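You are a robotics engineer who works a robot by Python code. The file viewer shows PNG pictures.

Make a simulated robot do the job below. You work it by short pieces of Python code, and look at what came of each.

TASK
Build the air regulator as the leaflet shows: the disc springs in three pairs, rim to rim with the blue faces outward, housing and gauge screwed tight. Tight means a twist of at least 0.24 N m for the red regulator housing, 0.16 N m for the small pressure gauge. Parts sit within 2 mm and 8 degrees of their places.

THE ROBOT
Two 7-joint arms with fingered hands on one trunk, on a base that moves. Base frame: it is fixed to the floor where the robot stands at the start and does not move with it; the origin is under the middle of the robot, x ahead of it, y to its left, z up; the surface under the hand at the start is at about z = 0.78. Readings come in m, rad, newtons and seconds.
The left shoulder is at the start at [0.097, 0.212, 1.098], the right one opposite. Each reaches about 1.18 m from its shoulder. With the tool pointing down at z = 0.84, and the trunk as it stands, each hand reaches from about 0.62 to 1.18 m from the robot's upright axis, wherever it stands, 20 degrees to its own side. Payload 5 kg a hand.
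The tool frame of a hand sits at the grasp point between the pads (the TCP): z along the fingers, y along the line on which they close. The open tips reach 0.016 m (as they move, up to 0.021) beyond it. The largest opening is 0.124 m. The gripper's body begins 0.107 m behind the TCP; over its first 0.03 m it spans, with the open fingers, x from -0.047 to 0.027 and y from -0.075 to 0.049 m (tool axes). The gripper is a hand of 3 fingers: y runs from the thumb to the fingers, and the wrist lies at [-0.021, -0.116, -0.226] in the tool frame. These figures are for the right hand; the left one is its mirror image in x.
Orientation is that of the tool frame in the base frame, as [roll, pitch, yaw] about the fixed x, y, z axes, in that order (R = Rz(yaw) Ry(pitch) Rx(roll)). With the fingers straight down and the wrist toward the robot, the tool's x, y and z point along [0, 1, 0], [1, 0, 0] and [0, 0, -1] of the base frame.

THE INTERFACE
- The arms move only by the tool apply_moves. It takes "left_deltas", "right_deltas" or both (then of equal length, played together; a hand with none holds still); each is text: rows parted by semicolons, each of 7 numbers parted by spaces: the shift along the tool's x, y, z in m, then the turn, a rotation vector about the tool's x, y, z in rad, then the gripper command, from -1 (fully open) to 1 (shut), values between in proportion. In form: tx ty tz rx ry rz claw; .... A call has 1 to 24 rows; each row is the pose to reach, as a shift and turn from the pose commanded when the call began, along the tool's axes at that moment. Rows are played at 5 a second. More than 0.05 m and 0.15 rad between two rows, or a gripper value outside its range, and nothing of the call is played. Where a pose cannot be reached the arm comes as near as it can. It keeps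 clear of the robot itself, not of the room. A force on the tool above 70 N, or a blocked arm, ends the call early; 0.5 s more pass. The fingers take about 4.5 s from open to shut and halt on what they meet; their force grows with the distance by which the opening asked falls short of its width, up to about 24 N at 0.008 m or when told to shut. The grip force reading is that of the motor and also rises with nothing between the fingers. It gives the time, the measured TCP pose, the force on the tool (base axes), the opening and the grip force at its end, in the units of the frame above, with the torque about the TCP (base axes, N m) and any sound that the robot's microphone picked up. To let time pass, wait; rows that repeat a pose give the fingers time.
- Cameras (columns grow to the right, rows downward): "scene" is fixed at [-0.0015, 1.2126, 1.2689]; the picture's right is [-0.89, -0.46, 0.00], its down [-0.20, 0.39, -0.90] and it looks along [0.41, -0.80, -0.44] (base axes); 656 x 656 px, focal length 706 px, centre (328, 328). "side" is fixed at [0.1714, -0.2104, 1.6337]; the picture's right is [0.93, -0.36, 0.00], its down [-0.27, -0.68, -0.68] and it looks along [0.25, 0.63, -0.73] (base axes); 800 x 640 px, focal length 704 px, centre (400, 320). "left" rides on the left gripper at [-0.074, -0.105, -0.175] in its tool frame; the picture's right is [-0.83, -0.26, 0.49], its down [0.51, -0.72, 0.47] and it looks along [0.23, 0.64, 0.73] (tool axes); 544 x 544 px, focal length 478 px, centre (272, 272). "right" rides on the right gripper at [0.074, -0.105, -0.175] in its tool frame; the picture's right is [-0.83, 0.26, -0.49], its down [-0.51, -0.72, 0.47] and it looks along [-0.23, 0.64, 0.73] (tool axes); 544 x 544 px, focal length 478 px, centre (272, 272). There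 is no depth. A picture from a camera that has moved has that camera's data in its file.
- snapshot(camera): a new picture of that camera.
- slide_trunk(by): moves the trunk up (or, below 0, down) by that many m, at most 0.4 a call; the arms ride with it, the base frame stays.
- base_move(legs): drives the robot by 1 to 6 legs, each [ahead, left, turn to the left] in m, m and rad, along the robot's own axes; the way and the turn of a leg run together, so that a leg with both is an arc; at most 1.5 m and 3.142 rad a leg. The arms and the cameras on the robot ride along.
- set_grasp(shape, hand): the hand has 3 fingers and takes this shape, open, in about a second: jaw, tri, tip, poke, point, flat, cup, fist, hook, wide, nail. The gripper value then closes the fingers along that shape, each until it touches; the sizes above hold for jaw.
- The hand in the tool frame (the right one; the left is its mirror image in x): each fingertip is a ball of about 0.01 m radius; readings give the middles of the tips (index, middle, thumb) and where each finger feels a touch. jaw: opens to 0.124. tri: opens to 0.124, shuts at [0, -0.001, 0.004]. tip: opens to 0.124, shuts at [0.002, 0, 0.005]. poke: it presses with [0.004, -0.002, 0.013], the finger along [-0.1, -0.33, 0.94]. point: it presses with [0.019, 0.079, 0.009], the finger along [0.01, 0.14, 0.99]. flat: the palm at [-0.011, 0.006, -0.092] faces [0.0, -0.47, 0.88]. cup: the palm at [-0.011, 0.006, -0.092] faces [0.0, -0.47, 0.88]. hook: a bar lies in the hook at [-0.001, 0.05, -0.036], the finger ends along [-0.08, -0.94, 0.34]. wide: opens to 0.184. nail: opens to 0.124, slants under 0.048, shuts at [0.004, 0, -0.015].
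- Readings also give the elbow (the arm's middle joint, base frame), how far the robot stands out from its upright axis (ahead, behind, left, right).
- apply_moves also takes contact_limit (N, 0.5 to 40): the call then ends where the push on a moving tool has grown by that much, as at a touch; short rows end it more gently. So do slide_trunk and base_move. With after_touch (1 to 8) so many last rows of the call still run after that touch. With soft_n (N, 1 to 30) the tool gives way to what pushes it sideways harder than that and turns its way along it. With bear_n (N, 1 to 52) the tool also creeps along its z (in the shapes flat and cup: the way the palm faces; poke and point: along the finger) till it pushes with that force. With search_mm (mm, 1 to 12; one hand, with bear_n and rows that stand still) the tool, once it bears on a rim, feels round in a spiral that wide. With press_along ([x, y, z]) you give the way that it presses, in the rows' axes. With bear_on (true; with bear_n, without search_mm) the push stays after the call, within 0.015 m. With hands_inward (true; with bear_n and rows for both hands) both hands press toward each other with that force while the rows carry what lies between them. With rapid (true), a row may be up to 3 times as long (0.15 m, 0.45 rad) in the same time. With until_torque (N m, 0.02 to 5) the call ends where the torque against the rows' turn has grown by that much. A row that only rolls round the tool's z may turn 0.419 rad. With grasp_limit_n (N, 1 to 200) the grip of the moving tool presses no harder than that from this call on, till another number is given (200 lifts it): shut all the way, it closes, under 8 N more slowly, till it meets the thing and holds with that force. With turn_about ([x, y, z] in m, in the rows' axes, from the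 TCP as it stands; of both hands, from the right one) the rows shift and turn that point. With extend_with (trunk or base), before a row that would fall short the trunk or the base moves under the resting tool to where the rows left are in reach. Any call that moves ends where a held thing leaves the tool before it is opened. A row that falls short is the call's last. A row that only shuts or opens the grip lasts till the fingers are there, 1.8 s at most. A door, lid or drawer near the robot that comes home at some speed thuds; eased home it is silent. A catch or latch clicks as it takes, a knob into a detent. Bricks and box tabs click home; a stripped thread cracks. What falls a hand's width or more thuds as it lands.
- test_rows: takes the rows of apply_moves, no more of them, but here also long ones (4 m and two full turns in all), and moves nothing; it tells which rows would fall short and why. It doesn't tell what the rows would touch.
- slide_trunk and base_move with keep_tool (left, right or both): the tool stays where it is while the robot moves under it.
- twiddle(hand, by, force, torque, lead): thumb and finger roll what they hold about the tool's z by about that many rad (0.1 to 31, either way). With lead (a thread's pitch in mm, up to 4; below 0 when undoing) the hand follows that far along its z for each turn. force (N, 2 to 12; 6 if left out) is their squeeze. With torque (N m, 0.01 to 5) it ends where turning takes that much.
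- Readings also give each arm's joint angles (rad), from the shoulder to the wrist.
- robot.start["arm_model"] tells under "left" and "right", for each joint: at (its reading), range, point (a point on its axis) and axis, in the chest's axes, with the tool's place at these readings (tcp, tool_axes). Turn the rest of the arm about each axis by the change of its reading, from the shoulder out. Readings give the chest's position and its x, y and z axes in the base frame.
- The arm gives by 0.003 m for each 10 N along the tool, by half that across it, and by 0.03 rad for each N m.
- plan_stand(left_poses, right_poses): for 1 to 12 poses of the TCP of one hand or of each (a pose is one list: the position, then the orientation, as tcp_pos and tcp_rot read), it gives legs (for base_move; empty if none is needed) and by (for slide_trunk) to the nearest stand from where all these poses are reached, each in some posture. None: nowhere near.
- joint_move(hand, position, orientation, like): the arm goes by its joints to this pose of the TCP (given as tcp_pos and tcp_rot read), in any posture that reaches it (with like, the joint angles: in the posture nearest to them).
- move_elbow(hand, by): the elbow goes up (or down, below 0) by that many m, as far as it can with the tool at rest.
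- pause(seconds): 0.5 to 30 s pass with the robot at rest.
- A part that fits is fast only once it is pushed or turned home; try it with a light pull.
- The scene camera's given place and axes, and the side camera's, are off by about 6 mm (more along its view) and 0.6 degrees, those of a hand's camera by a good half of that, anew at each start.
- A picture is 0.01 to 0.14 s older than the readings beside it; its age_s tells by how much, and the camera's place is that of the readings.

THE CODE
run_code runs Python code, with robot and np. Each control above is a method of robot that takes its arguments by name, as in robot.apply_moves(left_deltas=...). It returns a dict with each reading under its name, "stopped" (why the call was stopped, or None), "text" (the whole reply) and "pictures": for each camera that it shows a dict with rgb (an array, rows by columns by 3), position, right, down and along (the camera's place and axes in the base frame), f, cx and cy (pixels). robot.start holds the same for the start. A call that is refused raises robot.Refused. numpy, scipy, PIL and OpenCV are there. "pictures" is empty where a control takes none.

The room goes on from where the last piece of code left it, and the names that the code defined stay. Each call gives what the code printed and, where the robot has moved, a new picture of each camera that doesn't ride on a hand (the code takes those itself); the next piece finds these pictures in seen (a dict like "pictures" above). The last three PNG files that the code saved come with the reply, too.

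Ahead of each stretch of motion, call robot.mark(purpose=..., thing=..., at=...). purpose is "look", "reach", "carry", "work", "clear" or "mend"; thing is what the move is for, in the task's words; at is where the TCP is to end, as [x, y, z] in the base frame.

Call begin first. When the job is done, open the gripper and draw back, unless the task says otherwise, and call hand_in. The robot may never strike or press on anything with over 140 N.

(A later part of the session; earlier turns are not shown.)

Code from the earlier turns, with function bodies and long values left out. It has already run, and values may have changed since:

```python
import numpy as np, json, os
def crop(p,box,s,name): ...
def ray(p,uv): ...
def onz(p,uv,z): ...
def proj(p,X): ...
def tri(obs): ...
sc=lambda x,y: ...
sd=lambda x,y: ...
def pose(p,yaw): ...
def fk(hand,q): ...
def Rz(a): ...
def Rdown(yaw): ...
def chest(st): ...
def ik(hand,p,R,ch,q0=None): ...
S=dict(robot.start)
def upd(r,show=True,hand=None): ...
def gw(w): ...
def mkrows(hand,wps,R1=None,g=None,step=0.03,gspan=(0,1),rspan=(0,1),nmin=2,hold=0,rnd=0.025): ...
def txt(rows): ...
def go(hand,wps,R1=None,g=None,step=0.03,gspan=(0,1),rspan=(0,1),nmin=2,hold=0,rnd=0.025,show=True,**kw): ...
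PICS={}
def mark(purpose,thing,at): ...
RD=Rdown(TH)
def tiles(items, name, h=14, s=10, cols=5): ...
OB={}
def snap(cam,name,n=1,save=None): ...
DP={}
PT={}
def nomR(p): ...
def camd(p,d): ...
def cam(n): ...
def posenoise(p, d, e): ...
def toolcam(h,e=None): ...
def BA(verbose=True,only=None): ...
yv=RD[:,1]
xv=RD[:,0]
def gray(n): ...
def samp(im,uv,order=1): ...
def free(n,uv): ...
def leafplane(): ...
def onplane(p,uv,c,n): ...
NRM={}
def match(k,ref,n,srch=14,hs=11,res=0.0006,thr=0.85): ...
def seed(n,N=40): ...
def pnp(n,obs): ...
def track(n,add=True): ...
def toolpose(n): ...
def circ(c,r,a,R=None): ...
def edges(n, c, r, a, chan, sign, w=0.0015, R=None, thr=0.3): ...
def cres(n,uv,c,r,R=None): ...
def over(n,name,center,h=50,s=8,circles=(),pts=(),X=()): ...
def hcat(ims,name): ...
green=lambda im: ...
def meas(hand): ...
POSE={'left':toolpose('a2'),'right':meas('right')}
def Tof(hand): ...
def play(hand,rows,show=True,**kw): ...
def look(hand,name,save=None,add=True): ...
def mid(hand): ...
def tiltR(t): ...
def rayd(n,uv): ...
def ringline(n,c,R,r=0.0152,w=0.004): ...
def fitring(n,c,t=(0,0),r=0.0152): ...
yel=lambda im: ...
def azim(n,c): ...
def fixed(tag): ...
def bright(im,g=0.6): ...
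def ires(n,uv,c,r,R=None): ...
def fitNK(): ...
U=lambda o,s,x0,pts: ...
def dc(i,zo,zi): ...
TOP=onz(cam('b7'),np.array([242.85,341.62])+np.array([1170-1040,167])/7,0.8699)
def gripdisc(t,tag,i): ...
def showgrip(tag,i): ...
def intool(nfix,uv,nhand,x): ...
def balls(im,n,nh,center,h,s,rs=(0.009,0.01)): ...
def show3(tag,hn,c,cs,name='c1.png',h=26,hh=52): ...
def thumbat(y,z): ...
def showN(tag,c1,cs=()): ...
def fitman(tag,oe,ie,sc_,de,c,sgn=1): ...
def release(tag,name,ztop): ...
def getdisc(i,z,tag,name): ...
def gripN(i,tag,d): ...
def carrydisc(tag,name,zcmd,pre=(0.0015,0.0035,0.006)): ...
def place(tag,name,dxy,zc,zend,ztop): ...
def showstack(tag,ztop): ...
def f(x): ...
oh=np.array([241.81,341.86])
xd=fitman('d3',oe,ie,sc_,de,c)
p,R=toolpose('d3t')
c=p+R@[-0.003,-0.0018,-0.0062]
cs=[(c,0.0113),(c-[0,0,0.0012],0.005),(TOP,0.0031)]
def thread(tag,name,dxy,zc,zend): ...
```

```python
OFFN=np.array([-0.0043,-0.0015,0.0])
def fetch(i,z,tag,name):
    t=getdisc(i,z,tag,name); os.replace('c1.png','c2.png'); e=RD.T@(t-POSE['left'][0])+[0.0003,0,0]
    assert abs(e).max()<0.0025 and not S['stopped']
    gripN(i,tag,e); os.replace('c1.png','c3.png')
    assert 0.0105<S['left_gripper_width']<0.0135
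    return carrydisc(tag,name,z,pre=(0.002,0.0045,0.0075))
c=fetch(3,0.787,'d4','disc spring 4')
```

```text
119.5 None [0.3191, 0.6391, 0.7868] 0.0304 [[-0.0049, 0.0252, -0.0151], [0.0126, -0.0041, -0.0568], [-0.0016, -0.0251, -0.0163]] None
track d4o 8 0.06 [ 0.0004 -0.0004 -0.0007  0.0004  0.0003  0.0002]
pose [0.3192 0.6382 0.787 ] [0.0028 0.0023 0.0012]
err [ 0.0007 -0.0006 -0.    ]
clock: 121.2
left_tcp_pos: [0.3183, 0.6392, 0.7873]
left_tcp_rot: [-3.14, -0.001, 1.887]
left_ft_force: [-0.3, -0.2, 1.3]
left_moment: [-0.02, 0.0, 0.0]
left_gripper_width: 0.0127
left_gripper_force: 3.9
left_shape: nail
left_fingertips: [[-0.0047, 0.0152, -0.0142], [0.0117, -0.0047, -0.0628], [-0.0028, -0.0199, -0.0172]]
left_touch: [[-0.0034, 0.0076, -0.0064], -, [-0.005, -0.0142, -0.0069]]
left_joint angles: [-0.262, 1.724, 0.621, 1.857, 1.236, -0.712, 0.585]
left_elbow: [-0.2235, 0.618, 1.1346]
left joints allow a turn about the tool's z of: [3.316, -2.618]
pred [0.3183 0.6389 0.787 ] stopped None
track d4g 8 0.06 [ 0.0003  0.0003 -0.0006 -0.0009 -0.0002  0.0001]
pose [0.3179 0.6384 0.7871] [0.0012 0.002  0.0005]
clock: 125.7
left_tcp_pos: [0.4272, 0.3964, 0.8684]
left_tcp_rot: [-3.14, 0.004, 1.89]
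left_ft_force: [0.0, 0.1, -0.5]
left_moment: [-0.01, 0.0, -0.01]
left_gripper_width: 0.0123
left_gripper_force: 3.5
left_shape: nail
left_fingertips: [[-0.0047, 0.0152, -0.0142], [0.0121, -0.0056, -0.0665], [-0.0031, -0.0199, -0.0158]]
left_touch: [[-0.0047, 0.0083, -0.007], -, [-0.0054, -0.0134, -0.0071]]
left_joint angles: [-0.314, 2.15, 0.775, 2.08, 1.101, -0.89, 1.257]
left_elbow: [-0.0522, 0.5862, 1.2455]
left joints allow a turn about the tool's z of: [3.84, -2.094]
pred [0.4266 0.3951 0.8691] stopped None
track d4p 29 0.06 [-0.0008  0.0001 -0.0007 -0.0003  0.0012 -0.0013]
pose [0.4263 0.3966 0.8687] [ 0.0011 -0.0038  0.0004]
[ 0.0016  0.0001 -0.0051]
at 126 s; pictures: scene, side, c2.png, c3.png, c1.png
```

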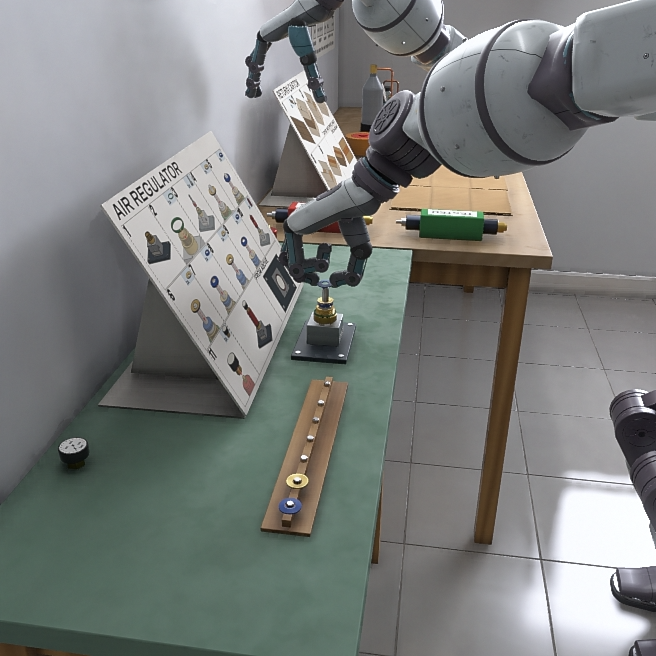

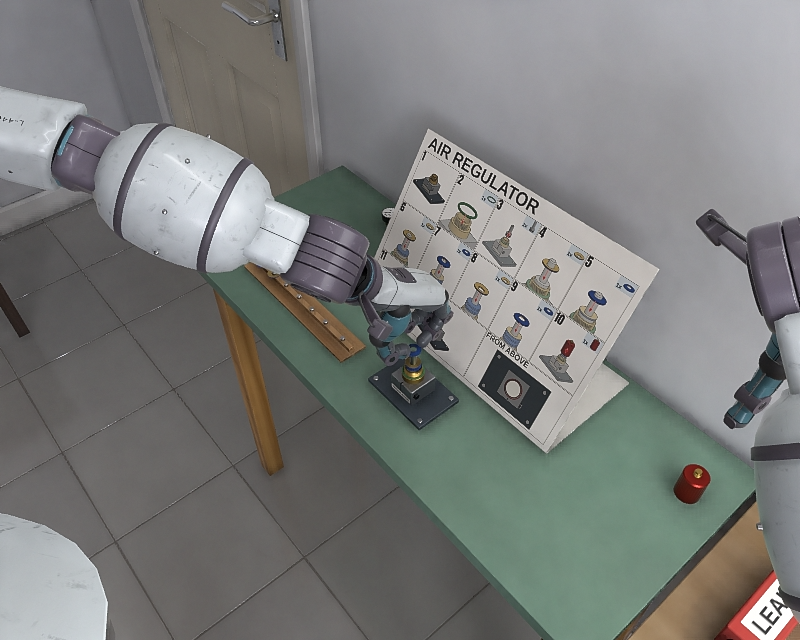

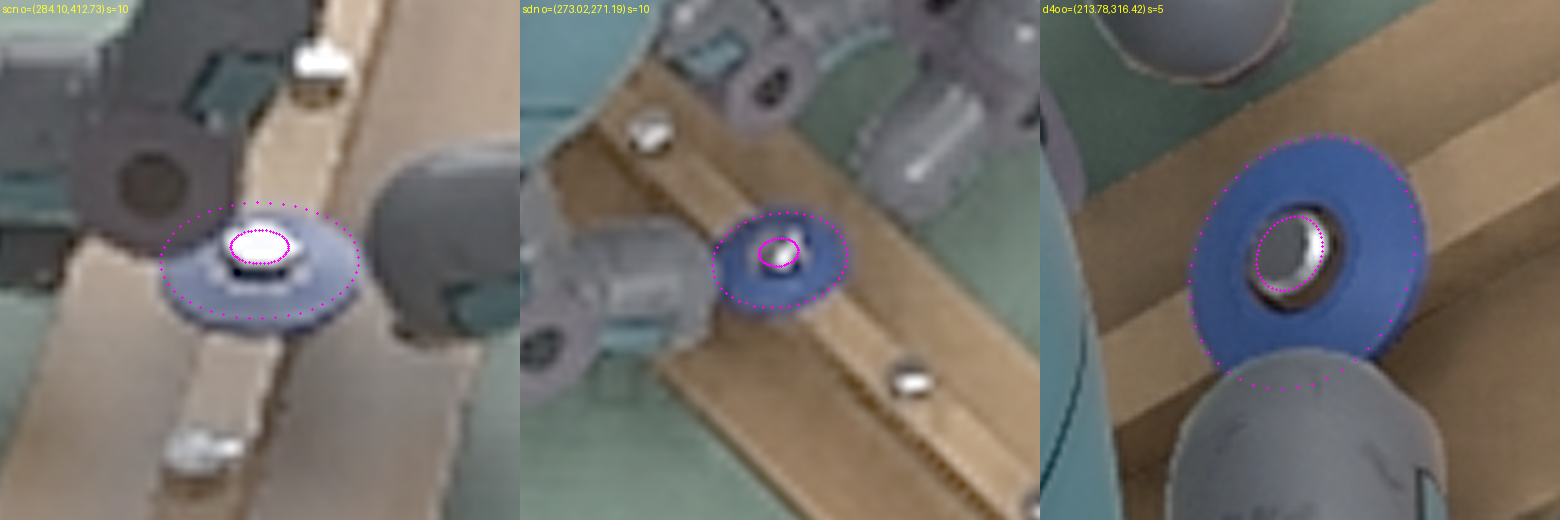

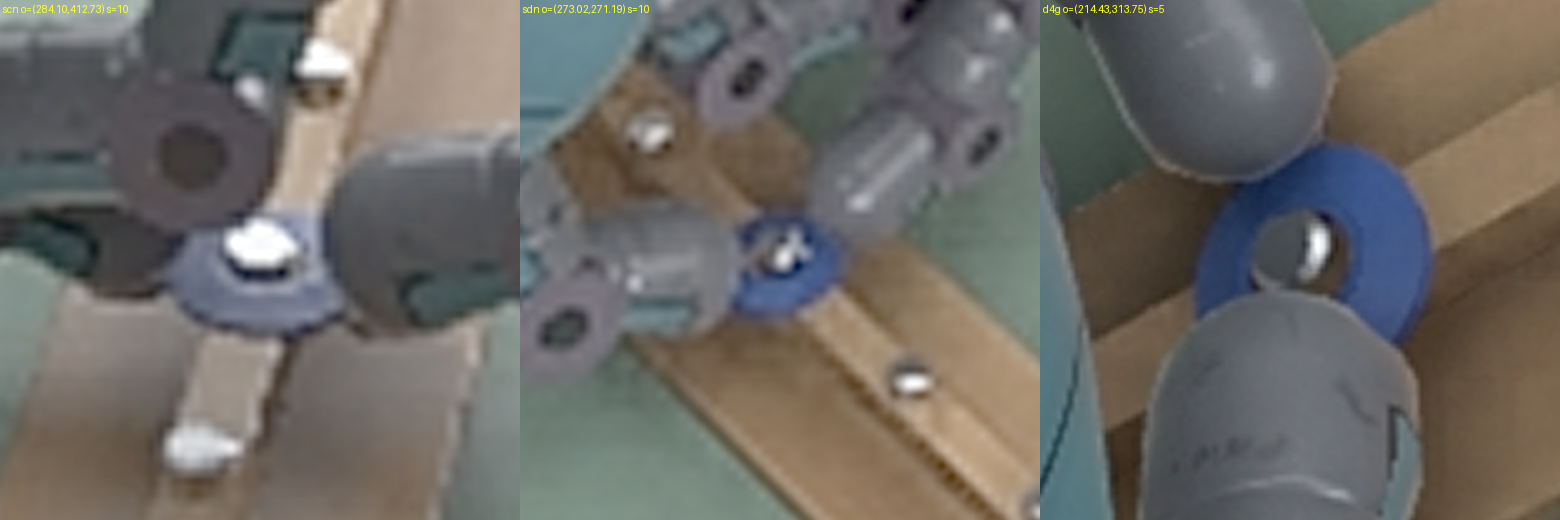

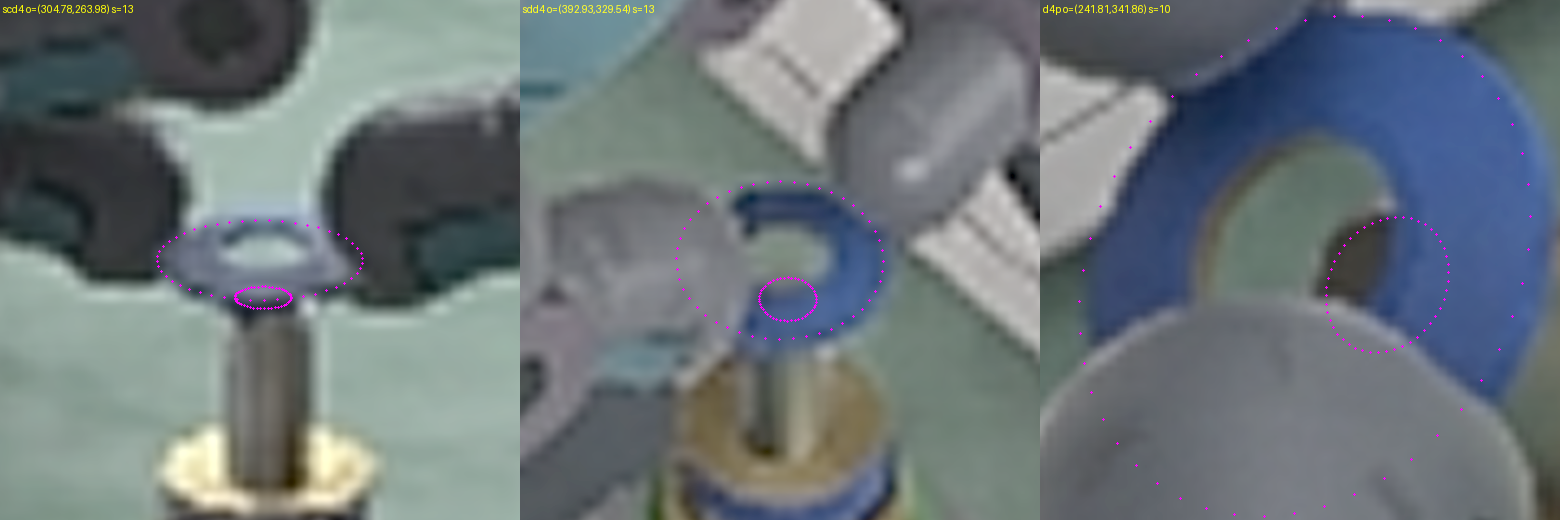

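```python
place('d4','disc spring 4',(-0.001,-0.00035),c[2],0.8515,0.8497)
```

```text
clock: 127.8
left_tcp_pos: [0.4275, 0.3949, 0.8467]
left_tcp_rot: [-3.14, 0.006, 1.89]
left_ft_force: [0.2, 0.3, -0.6]
left_moment: [-0.03, 0.01, 0.04]
left_gripper_width: 0.0123
left_gripper_force: 4.2
left_shape: nail
left_fingertips: [[-0.0047, 0.0152, -0.0142], [0.0121, -0.0056, -0.0665], [-0.0031, -0.0199, -0.0158]]
left_touch: [[-0.0041, 0.0079, -0.0071], -, [-0.0046, -0.0143, -0.0067]]
left_joint angles: [-0.351, 2.155, 0.766, 2.079, 1.049, -0.871, 1.295]
left_elbow: [-0.0449, 0.5843, 1.2385]
left joints allow a turn about the tool's z of: [3.84, -2.094]
pred [0.4263 0.3955 0.8452] stopped None
track d4t 30 0.05 [ 0.      0.001  -0.0003 -0.0008  0.0004  0.0001]
pose [0.4266 0.3955 0.8463] [ 0.0014 -0.0047  0.0005]
ok True
129.1 0.0297 [[-0.0042, 0.0252, -0.0143], [0.012, -0.0051, -0.0579], [-0.0027, -0.0266, -0.0169]] None []
track d4r 30 0.04 [ 0.0001  0.001  -0.0002 -0.0008  0.      0.    ]
pose [0.4265 0.3955 0.8464] [ 0.0007 -0.0044  0.0005]
at 129 s; pictures: scene, side, c2.png, c1.png
```

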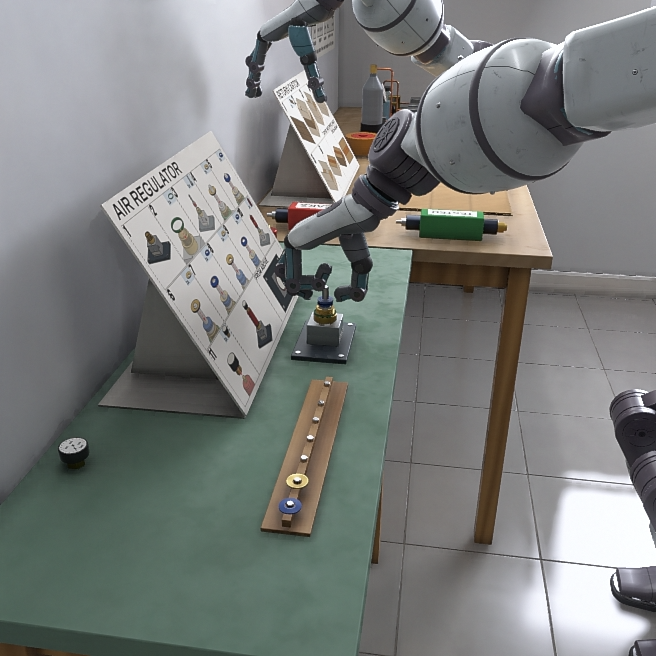

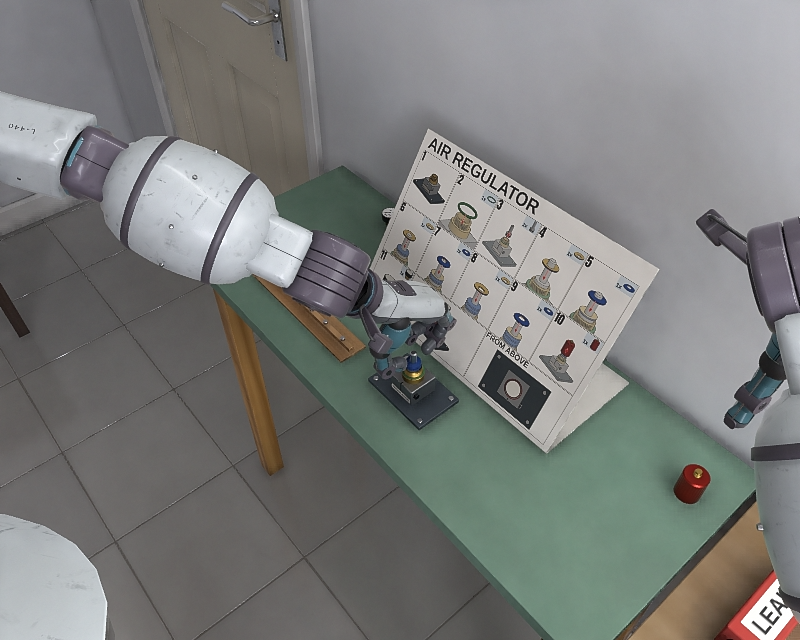

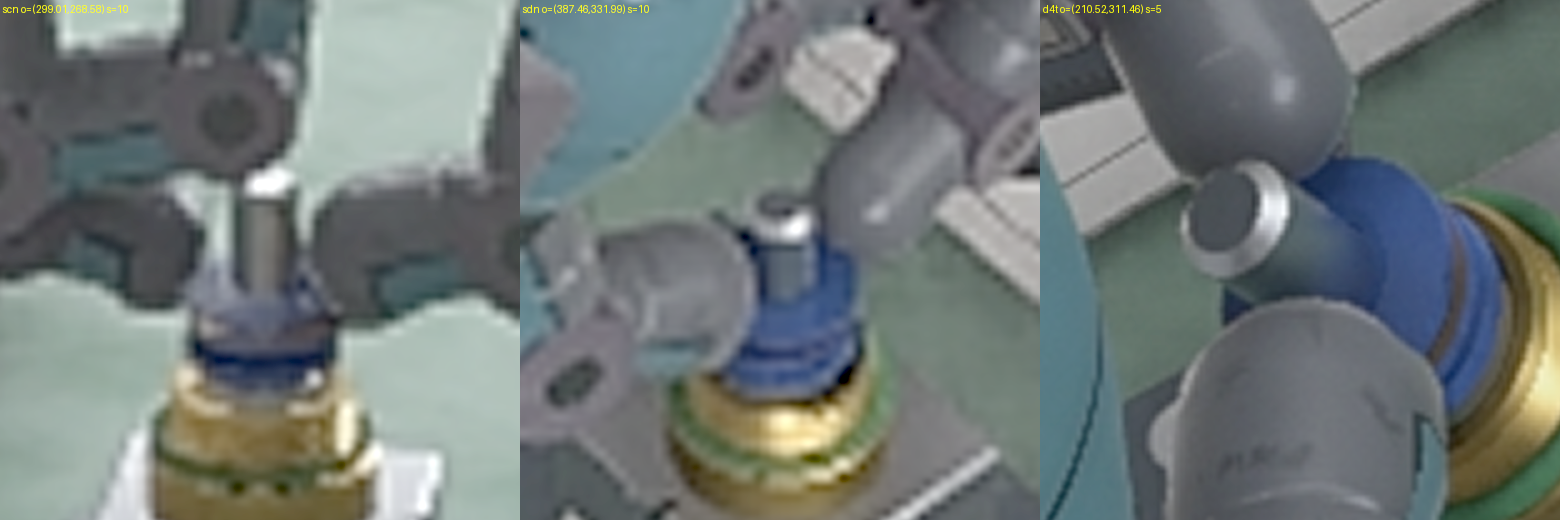

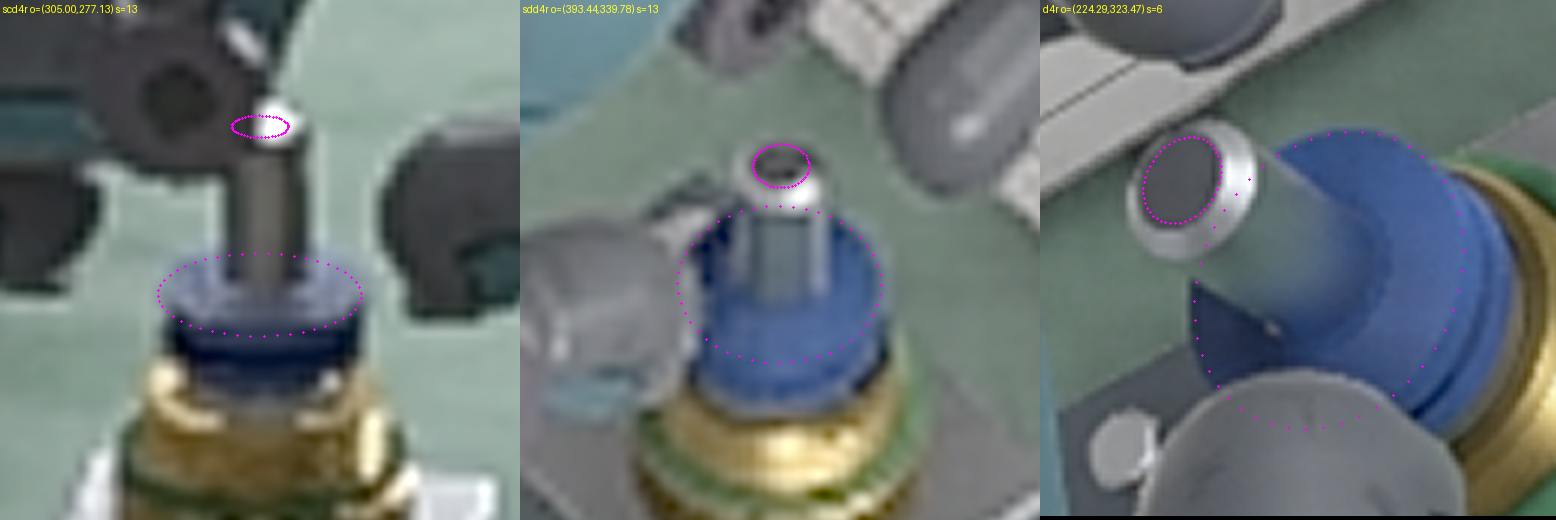

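```python
for n in ['d3o','d4o']: seed(n)
for k,n in [('peg2','d3o')]:
    kk='P'+k; PT[kk]=PT[k].copy(); OB[kk]={n:tuple(proj(cam(n),PT[k]))}; NRM[kk]=np.array([0,0,1.])
c_,n_=leafplane()
for kk,uv in [('Lc1',(381.3,133)),('Lc2',(374.5,156.5))]:
    PT[kk]=onplane(cam('d3o'),uv,c_,n_); OB[kk]={'d3o':uv}; NRM[kk]=n_
t=getdisc(5,0.7875,'d5','disc spring 5')
```

```text
132.9 None [0.2931, 0.7094, 0.7874] 0.0297 [[-0.0042, 0.0252, -0.0143], [0.0122, -0.0036, -0.0571], [-0.0027, -0.0266, -0.0169]] None
track d5o 3 0.06 [-0.0001 -0.0005  0.0002 -0.0013 -0.0012 -0.002 ]
pose [0.2934 0.7094 0.7868] [ 0.0017 -0.0008 -0.008 ]
err [ 0.001   0.0013 -0.0007]
at 133 s; pictures: scene, side, c2.png, c1.png
```

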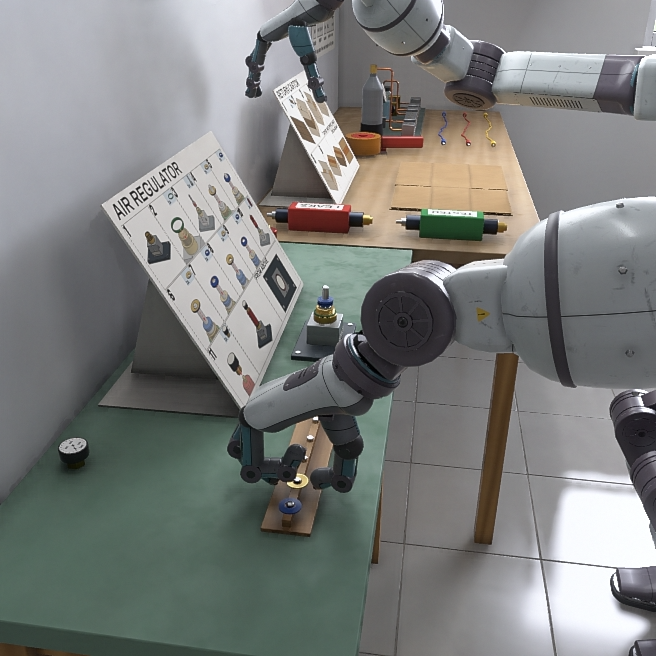

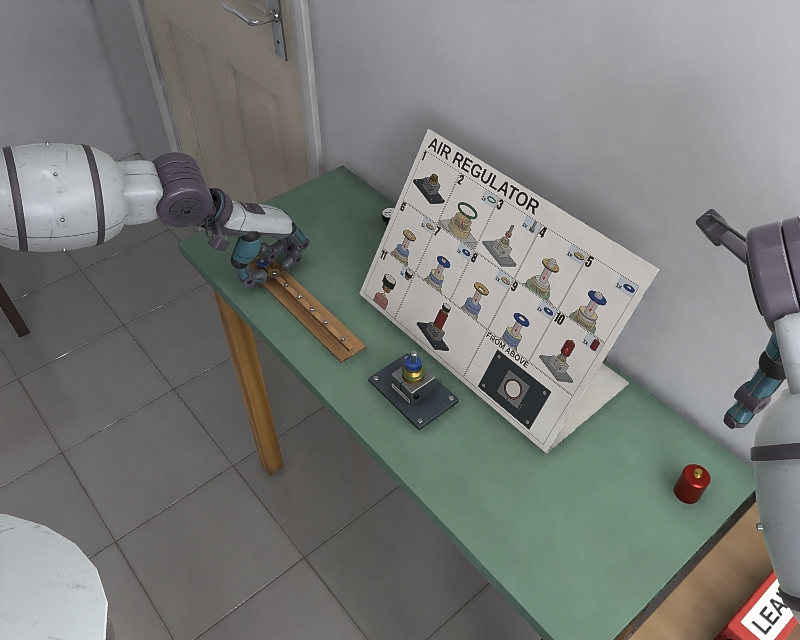

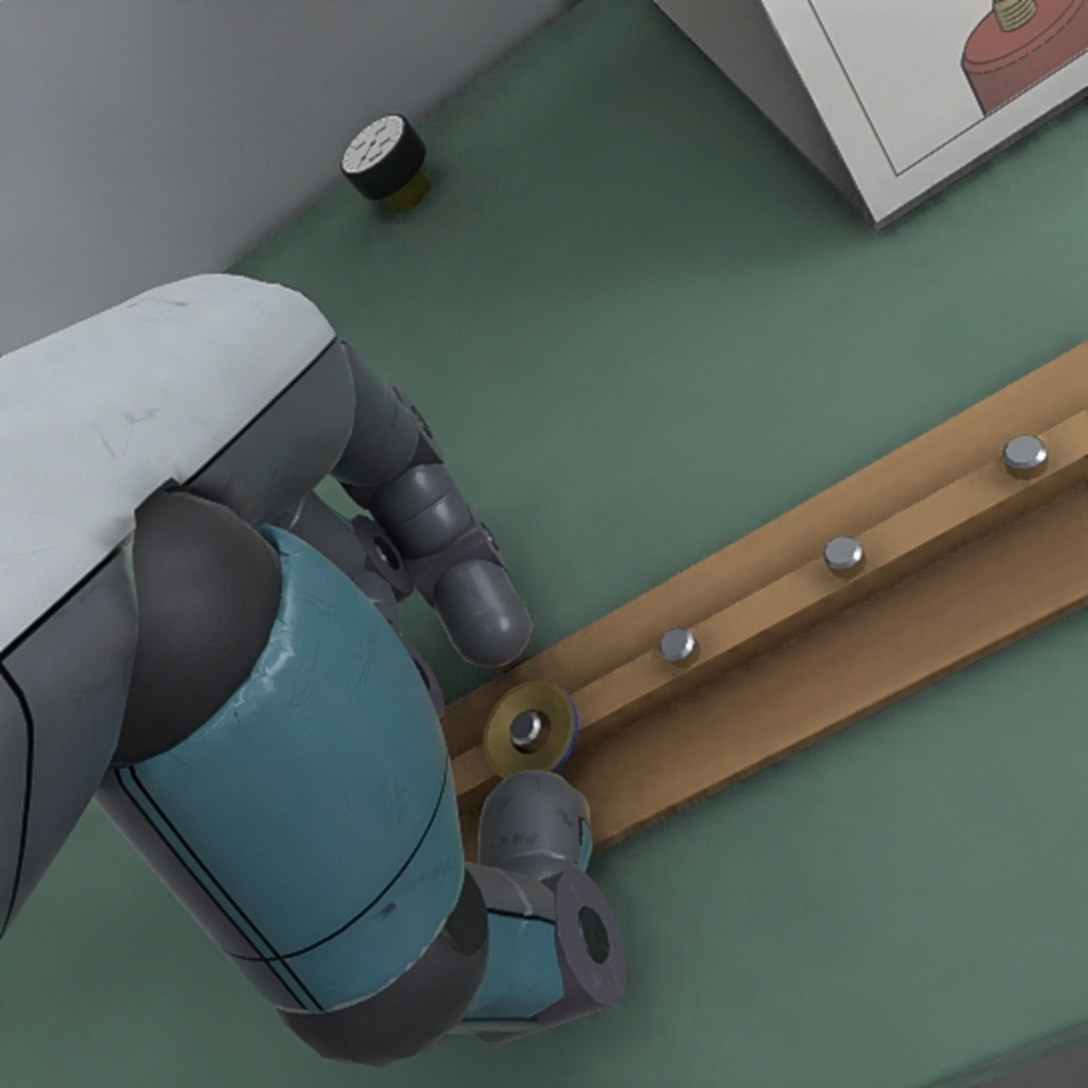

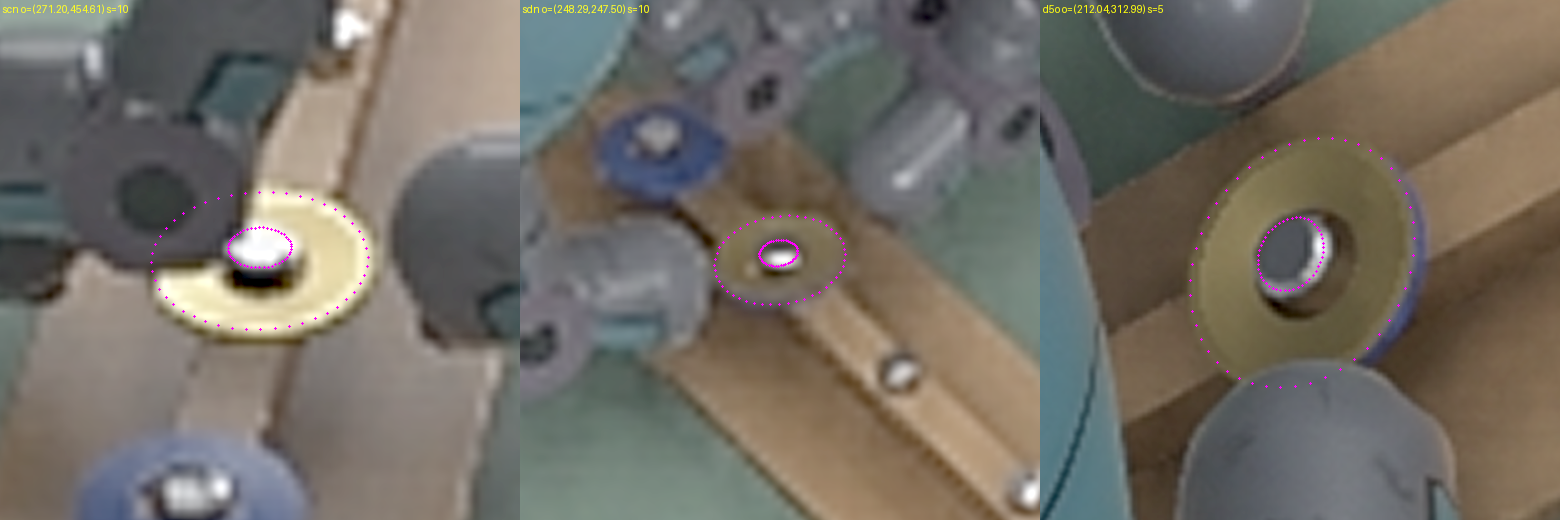

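```python
def fetch2(i,z,tag,name,e):
    gripN(i,tag,e); os.replace('c1.png','c3.png')
    assert 0.0105<S['left_gripper_width']<0.0135
    return carrydisc(tag,name,z,pre=(0.002,0.0045,0.0075))
c=fetch2(5,0.7875,'d5','disc spring 5',(0.0012,0.0013,-0.0006))
```

```text
clock: 134.6
left_tcp_pos: [0.2959, 0.7108, 0.7896]
left_tcp_rot: [3.141, -0.001, 1.897]
left_ft_force: [0.8, 0.0, 0.7]
left_moment: [-0.03, 0.03, -0.02]
left_gripper_width: 0.0129
left_gripper_force: 3.7
left_shape: nail
left_fingertips: [[-0.0046, 0.0152, -0.0141], [0.0134, -0.0042, -0.0621], [-0.003, -0.0195, -0.0164]]
left_touch: [[-0.0049, 0.0088, -0.0067], -, [-0.0044, -0.0142, -0.0072]]
left_joint angles: [-0.222, 1.672, 0.604, 1.723, 1.396, -0.698, 0.333]
left_elbow: [-0.2445, 0.6115, 1.1228]
left joints allow a turn about the tool's z of: [2.967, -3.316]
pred [0.2943 0.711  0.7874] stopped None
track d5g 3 0.07 [ 0.0008 -0.0018 -0.0002 -0.0021 -0.0011 -0.0024]
pose [0.2943 0.7106 0.7881] [-0.0005 -0.0004 -0.0078]
clock: 139.8
left_tcp_pos: [0.4256, 0.3948, 0.8685]
left_tcp_rot: [3.141, -0.004, 1.889]
left_ft_force: [-0.8, 0.9, 0.3]
left_moment: [-0.01, 0.01, -0.02]
left_gripper_width: 0.0128
left_gripper_force: 4.1
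left_shape: nail
left_fingertips: [[-0.0046, 0.0152, -0.0141], [0.0127, -0.0039, -0.0661], [-0.003, -0.0195, -0.0164]]
left_touch: [[-0.0036, 0.0079, -0.0072], -, [-0.0043, -0.0137, -0.0062]]
left_joint angles: [-0.3, 2.157, 0.757, 2.087, 1.094, -0.887, 1.267]
left_elbow: [-0.0544, 0.5824, 1.2515]
left joints allow a turn about the tool's z of: [3.84, -2.094]
pred [0.4266 0.3951 0.8691] stopped None
track d5p 32 0.06 [-0.002   0.0004 -0.0005  0.0005 -0.0002 -0.0001]
pose [0.4246 0.3959 0.8681] [-0.0016  0.002   0.0023]
[ 0.0014 -0.0017 -0.0044]
at 140 s; pictures: scene, side, c3.png, c1.png
```

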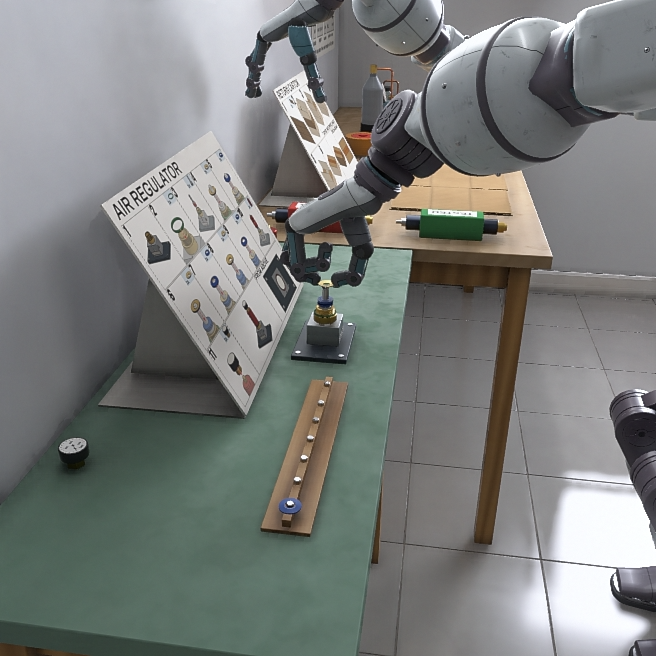

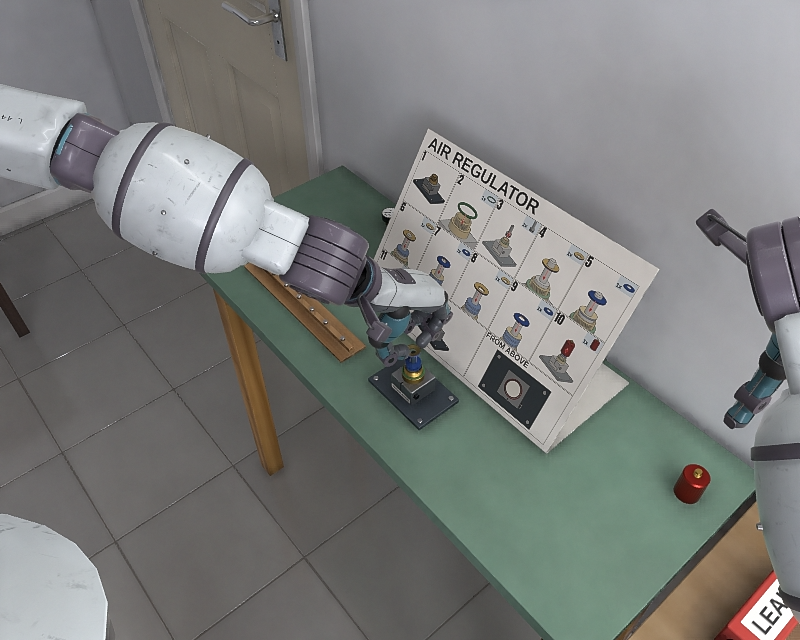

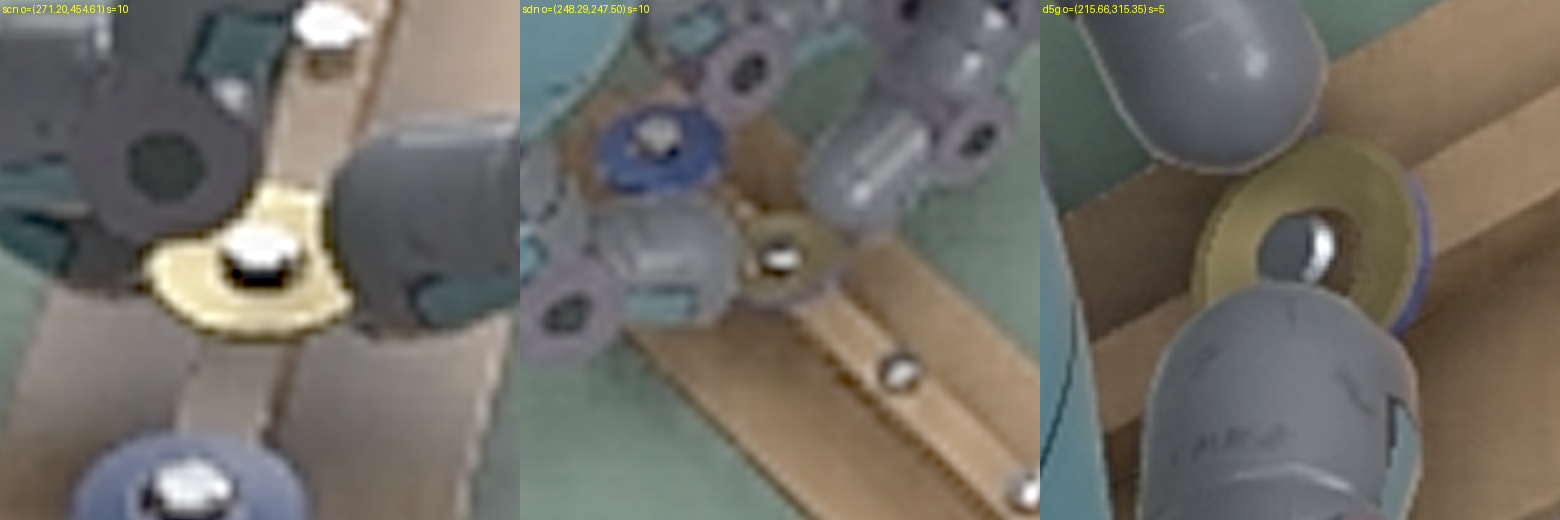

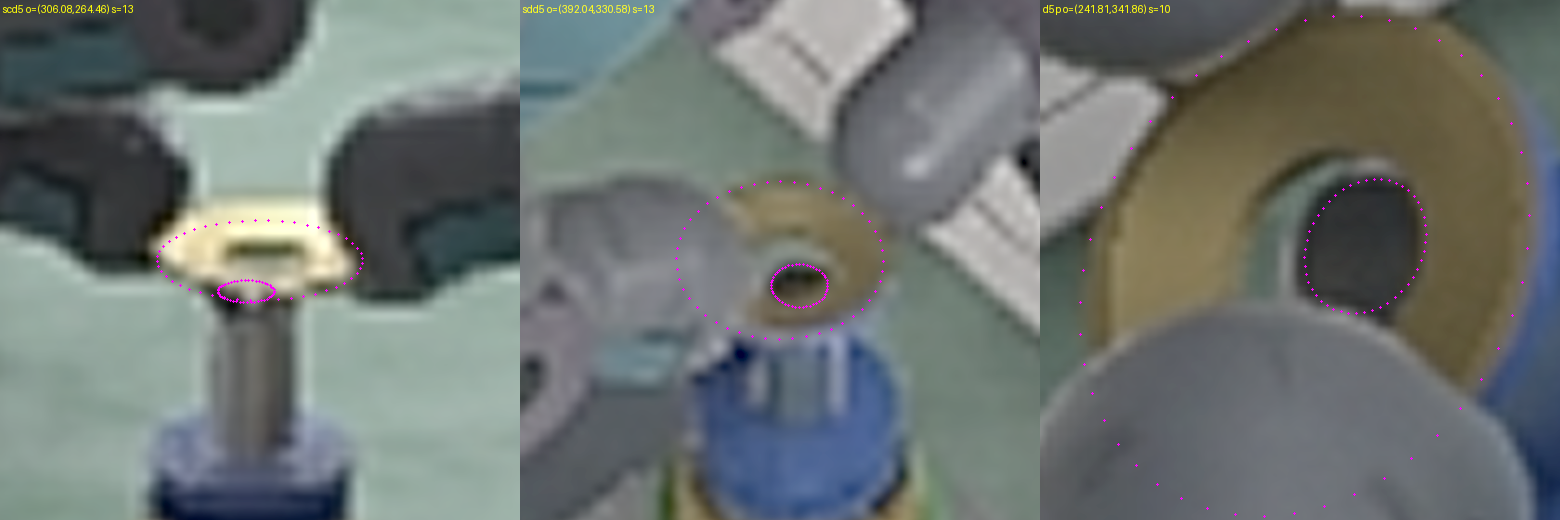

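```python
oe=U(oh,10,1040,[(1092,335),(1089,285),(1102,220),(1133,150),(1180,85),(1330,17),(1385,16),(1445,35),(1498,85),(1530,160),(1533,240),(1512,325),(1475,385)])
ie=U(oh,10,1040,[(1230,285),(1243,228),(1283,175),(1335,150),(1390,162),(1422,205),(1427,255),(1410,305)])
sc_=U(np.array([306.08,264.46]),13,0,(258-3,246)); de=U(np.array([392.04,330.58]),13,520,[(735,188),(785,174),(835,188),(893,240),(885,285),(840,318),(785,332)])
xd=fitman('d5',oe,ie,sc_,de,c); e=RD.T@(xd[:3]-TOP)
assert abs(e[:2]).max()<0.002
place('d5','disc spring 5',(-e[0],-e[1]),xd[2],0.8545,0.8533)
```

```text
[0.4244 0.3906 0.875  0.0153 0.0112 0.0111] [-0.1 -0.2 -0.2 -0.2 -0.6  0.4  0.3  0.2  0.3  0.3  0.2 -0.1  0.1  0.7  0.7  0.4 -0.  -0.2 -0.3 -0.4 -0.4  1.2  0.8 -0.2 -0.5 -0.4 -0.6 -0.2  0.5  0.4 -0.6]
rel TOP (tool axes) [ 0.0005 -0.0019 -0.0051] normal [-0.018   0.0058 -0.9998] in tool [-0.0049 -0.0018 -0.007 ]
clock: 141.8
left_tcp_pos: [0.4271, 0.3954, 0.849]
left_tcp_rot: [3.139, -0.004, 1.889]
left_ft_force: [0.4, 0.6, -0.1]
left_moment: [-0.01, 0.03, -0.04]
left_gripper_width: 0.0126
left_gripper_force: 3.3
left_shape: nail
left_fingertips: [[-0.0046, 0.0152, -0.0141], [0.0127, -0.0039, -0.0661], [-0.003, -0.0195, -0.0164]]
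left_touch: [[-0.0038, 0.0081, -0.0071], -, [-0.0047, -0.0127, -0.0071]]
left_joint angles: [-0.335, 2.166, 0.75, 2.08, 1.049, -0.867, 1.302]
left_elbow: [-0.0432, 0.5837, 1.2434]
left joints allow a turn about the tool's z of: [3.84, -2.094]
pred [0.4266 0.396  0.8475] stopped None
track d5t 31 0.05 [-0.001   0.0005  0.0006 -0.0003 -0.0015  0.0003]
pose [0.427  0.3953 0.8484] [-0.0031  0.0012  0.0033]
ok True
143.1 0.0294 [[-0.0034, 0.0247, -0.0137], [0.0131, -0.0042, -0.0584], [-0.0032, -0.0261, -0.0159]] None []
track d5r 32 0.05 [-0.001   0.0005  0.0006 -0.0002 -0.0014  0.0002]
pose [0.4269 0.3953 0.8484] [-0.003   0.0012  0.0031]
at 143 s; pictures: scene, side, c2.png, c1.png
```

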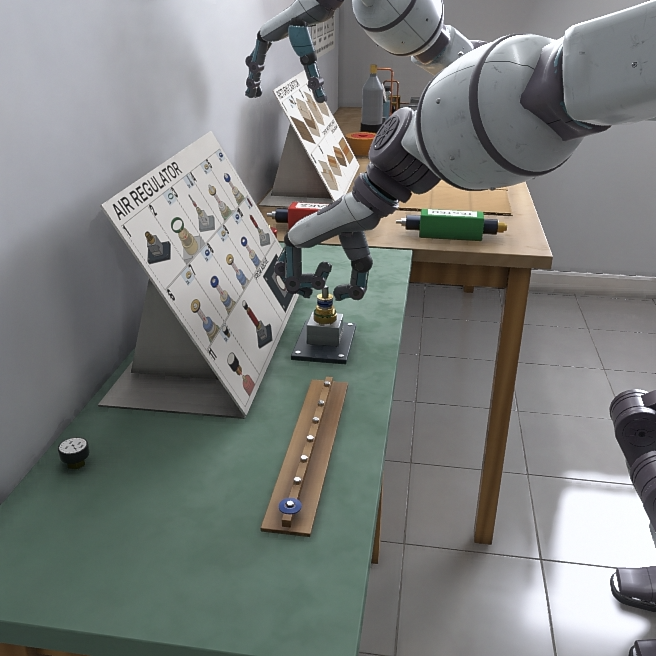

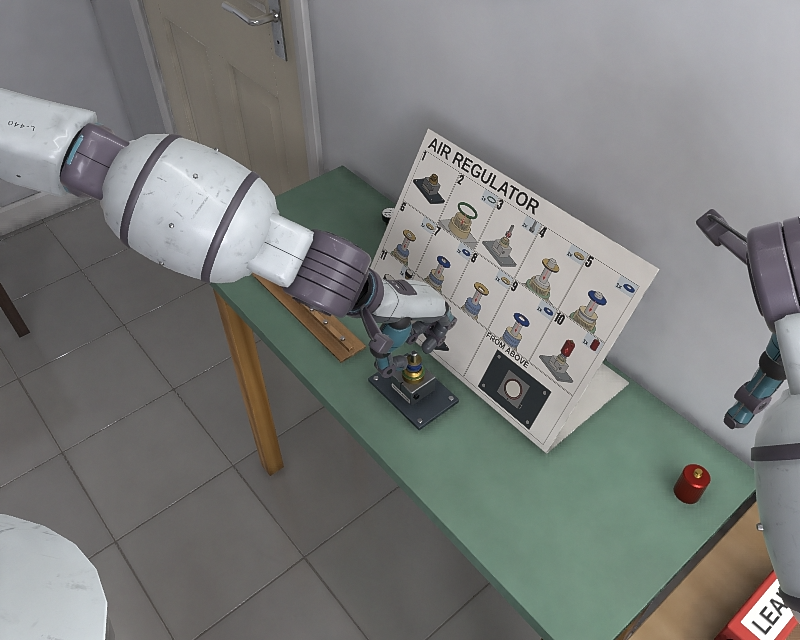

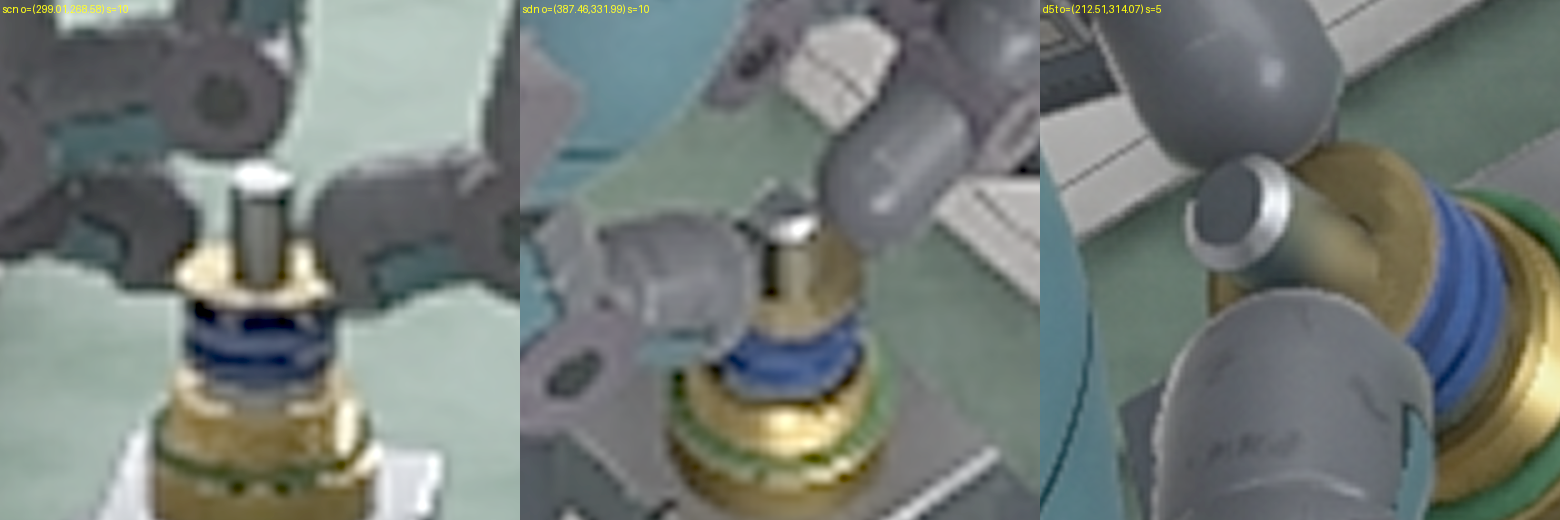

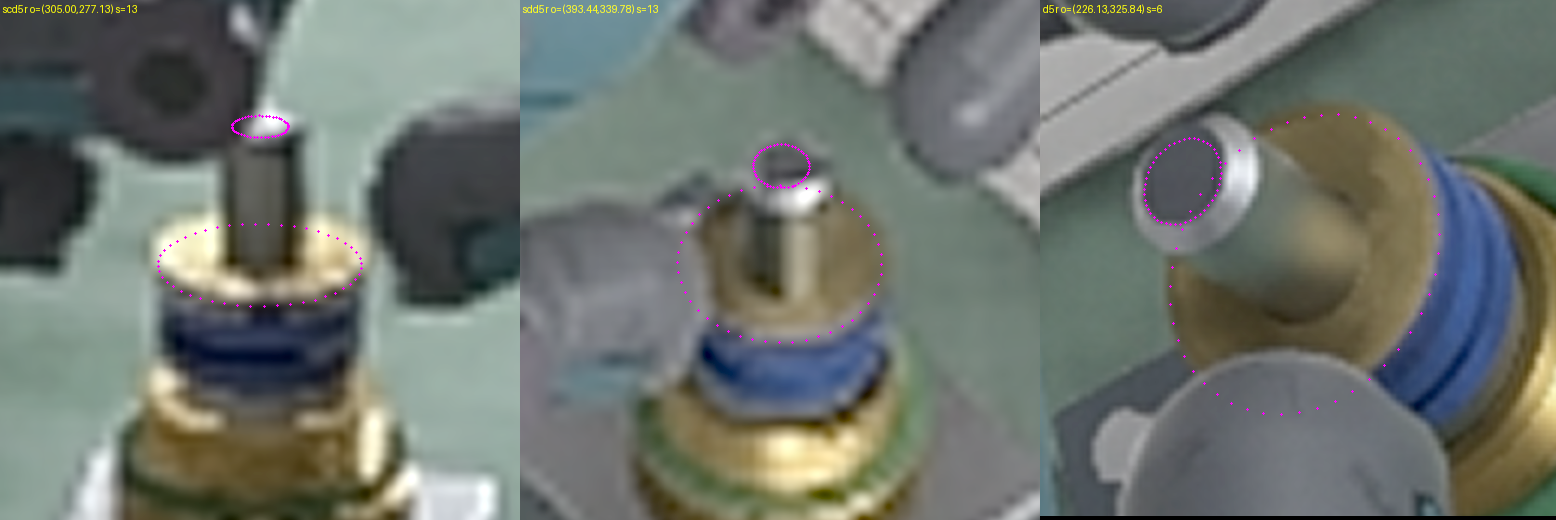

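```python
TOP0=TOP.copy(); TOP=onz(cam('d5r'),U(np.array([226.13,325.84]),6,1040,(1186,176)),0.8699); print(RD.T@(TOP-TOP0))
for k,n in [('peg3','d5o'),('peg4','d5o')]:
    kk='P'+k; PT[kk]=PT[k].copy(); OB[kk]={n:tuple(proj(cam(n),PT[k]))}; NRM[kk]=np.array([0,0,1.])
t=getdisc(6,0.787,'d6','disc spring 6')
```

```text
[-0.0004  0.0003  0.    ]
147.1 None [0.283, 0.7476, 0.788] 0.0295 [[-0.0034, 0.0247, -0.0137], [0.0138, -0.0044, -0.0566], [-0.0032, -0.0261, -0.0159]] None
track d6o 4 0.09 [ 0.0005  0.0001  0.0002 -0.0021 -0.0012 -0.0016]
pose [0.2833 0.7469 0.7865] [-0.0016  0.0015  0.0009]
err [ 0.0005 -0.0012 -0.0005]
at 147 s; pictures: scene, side, c2.png, c1.png
```

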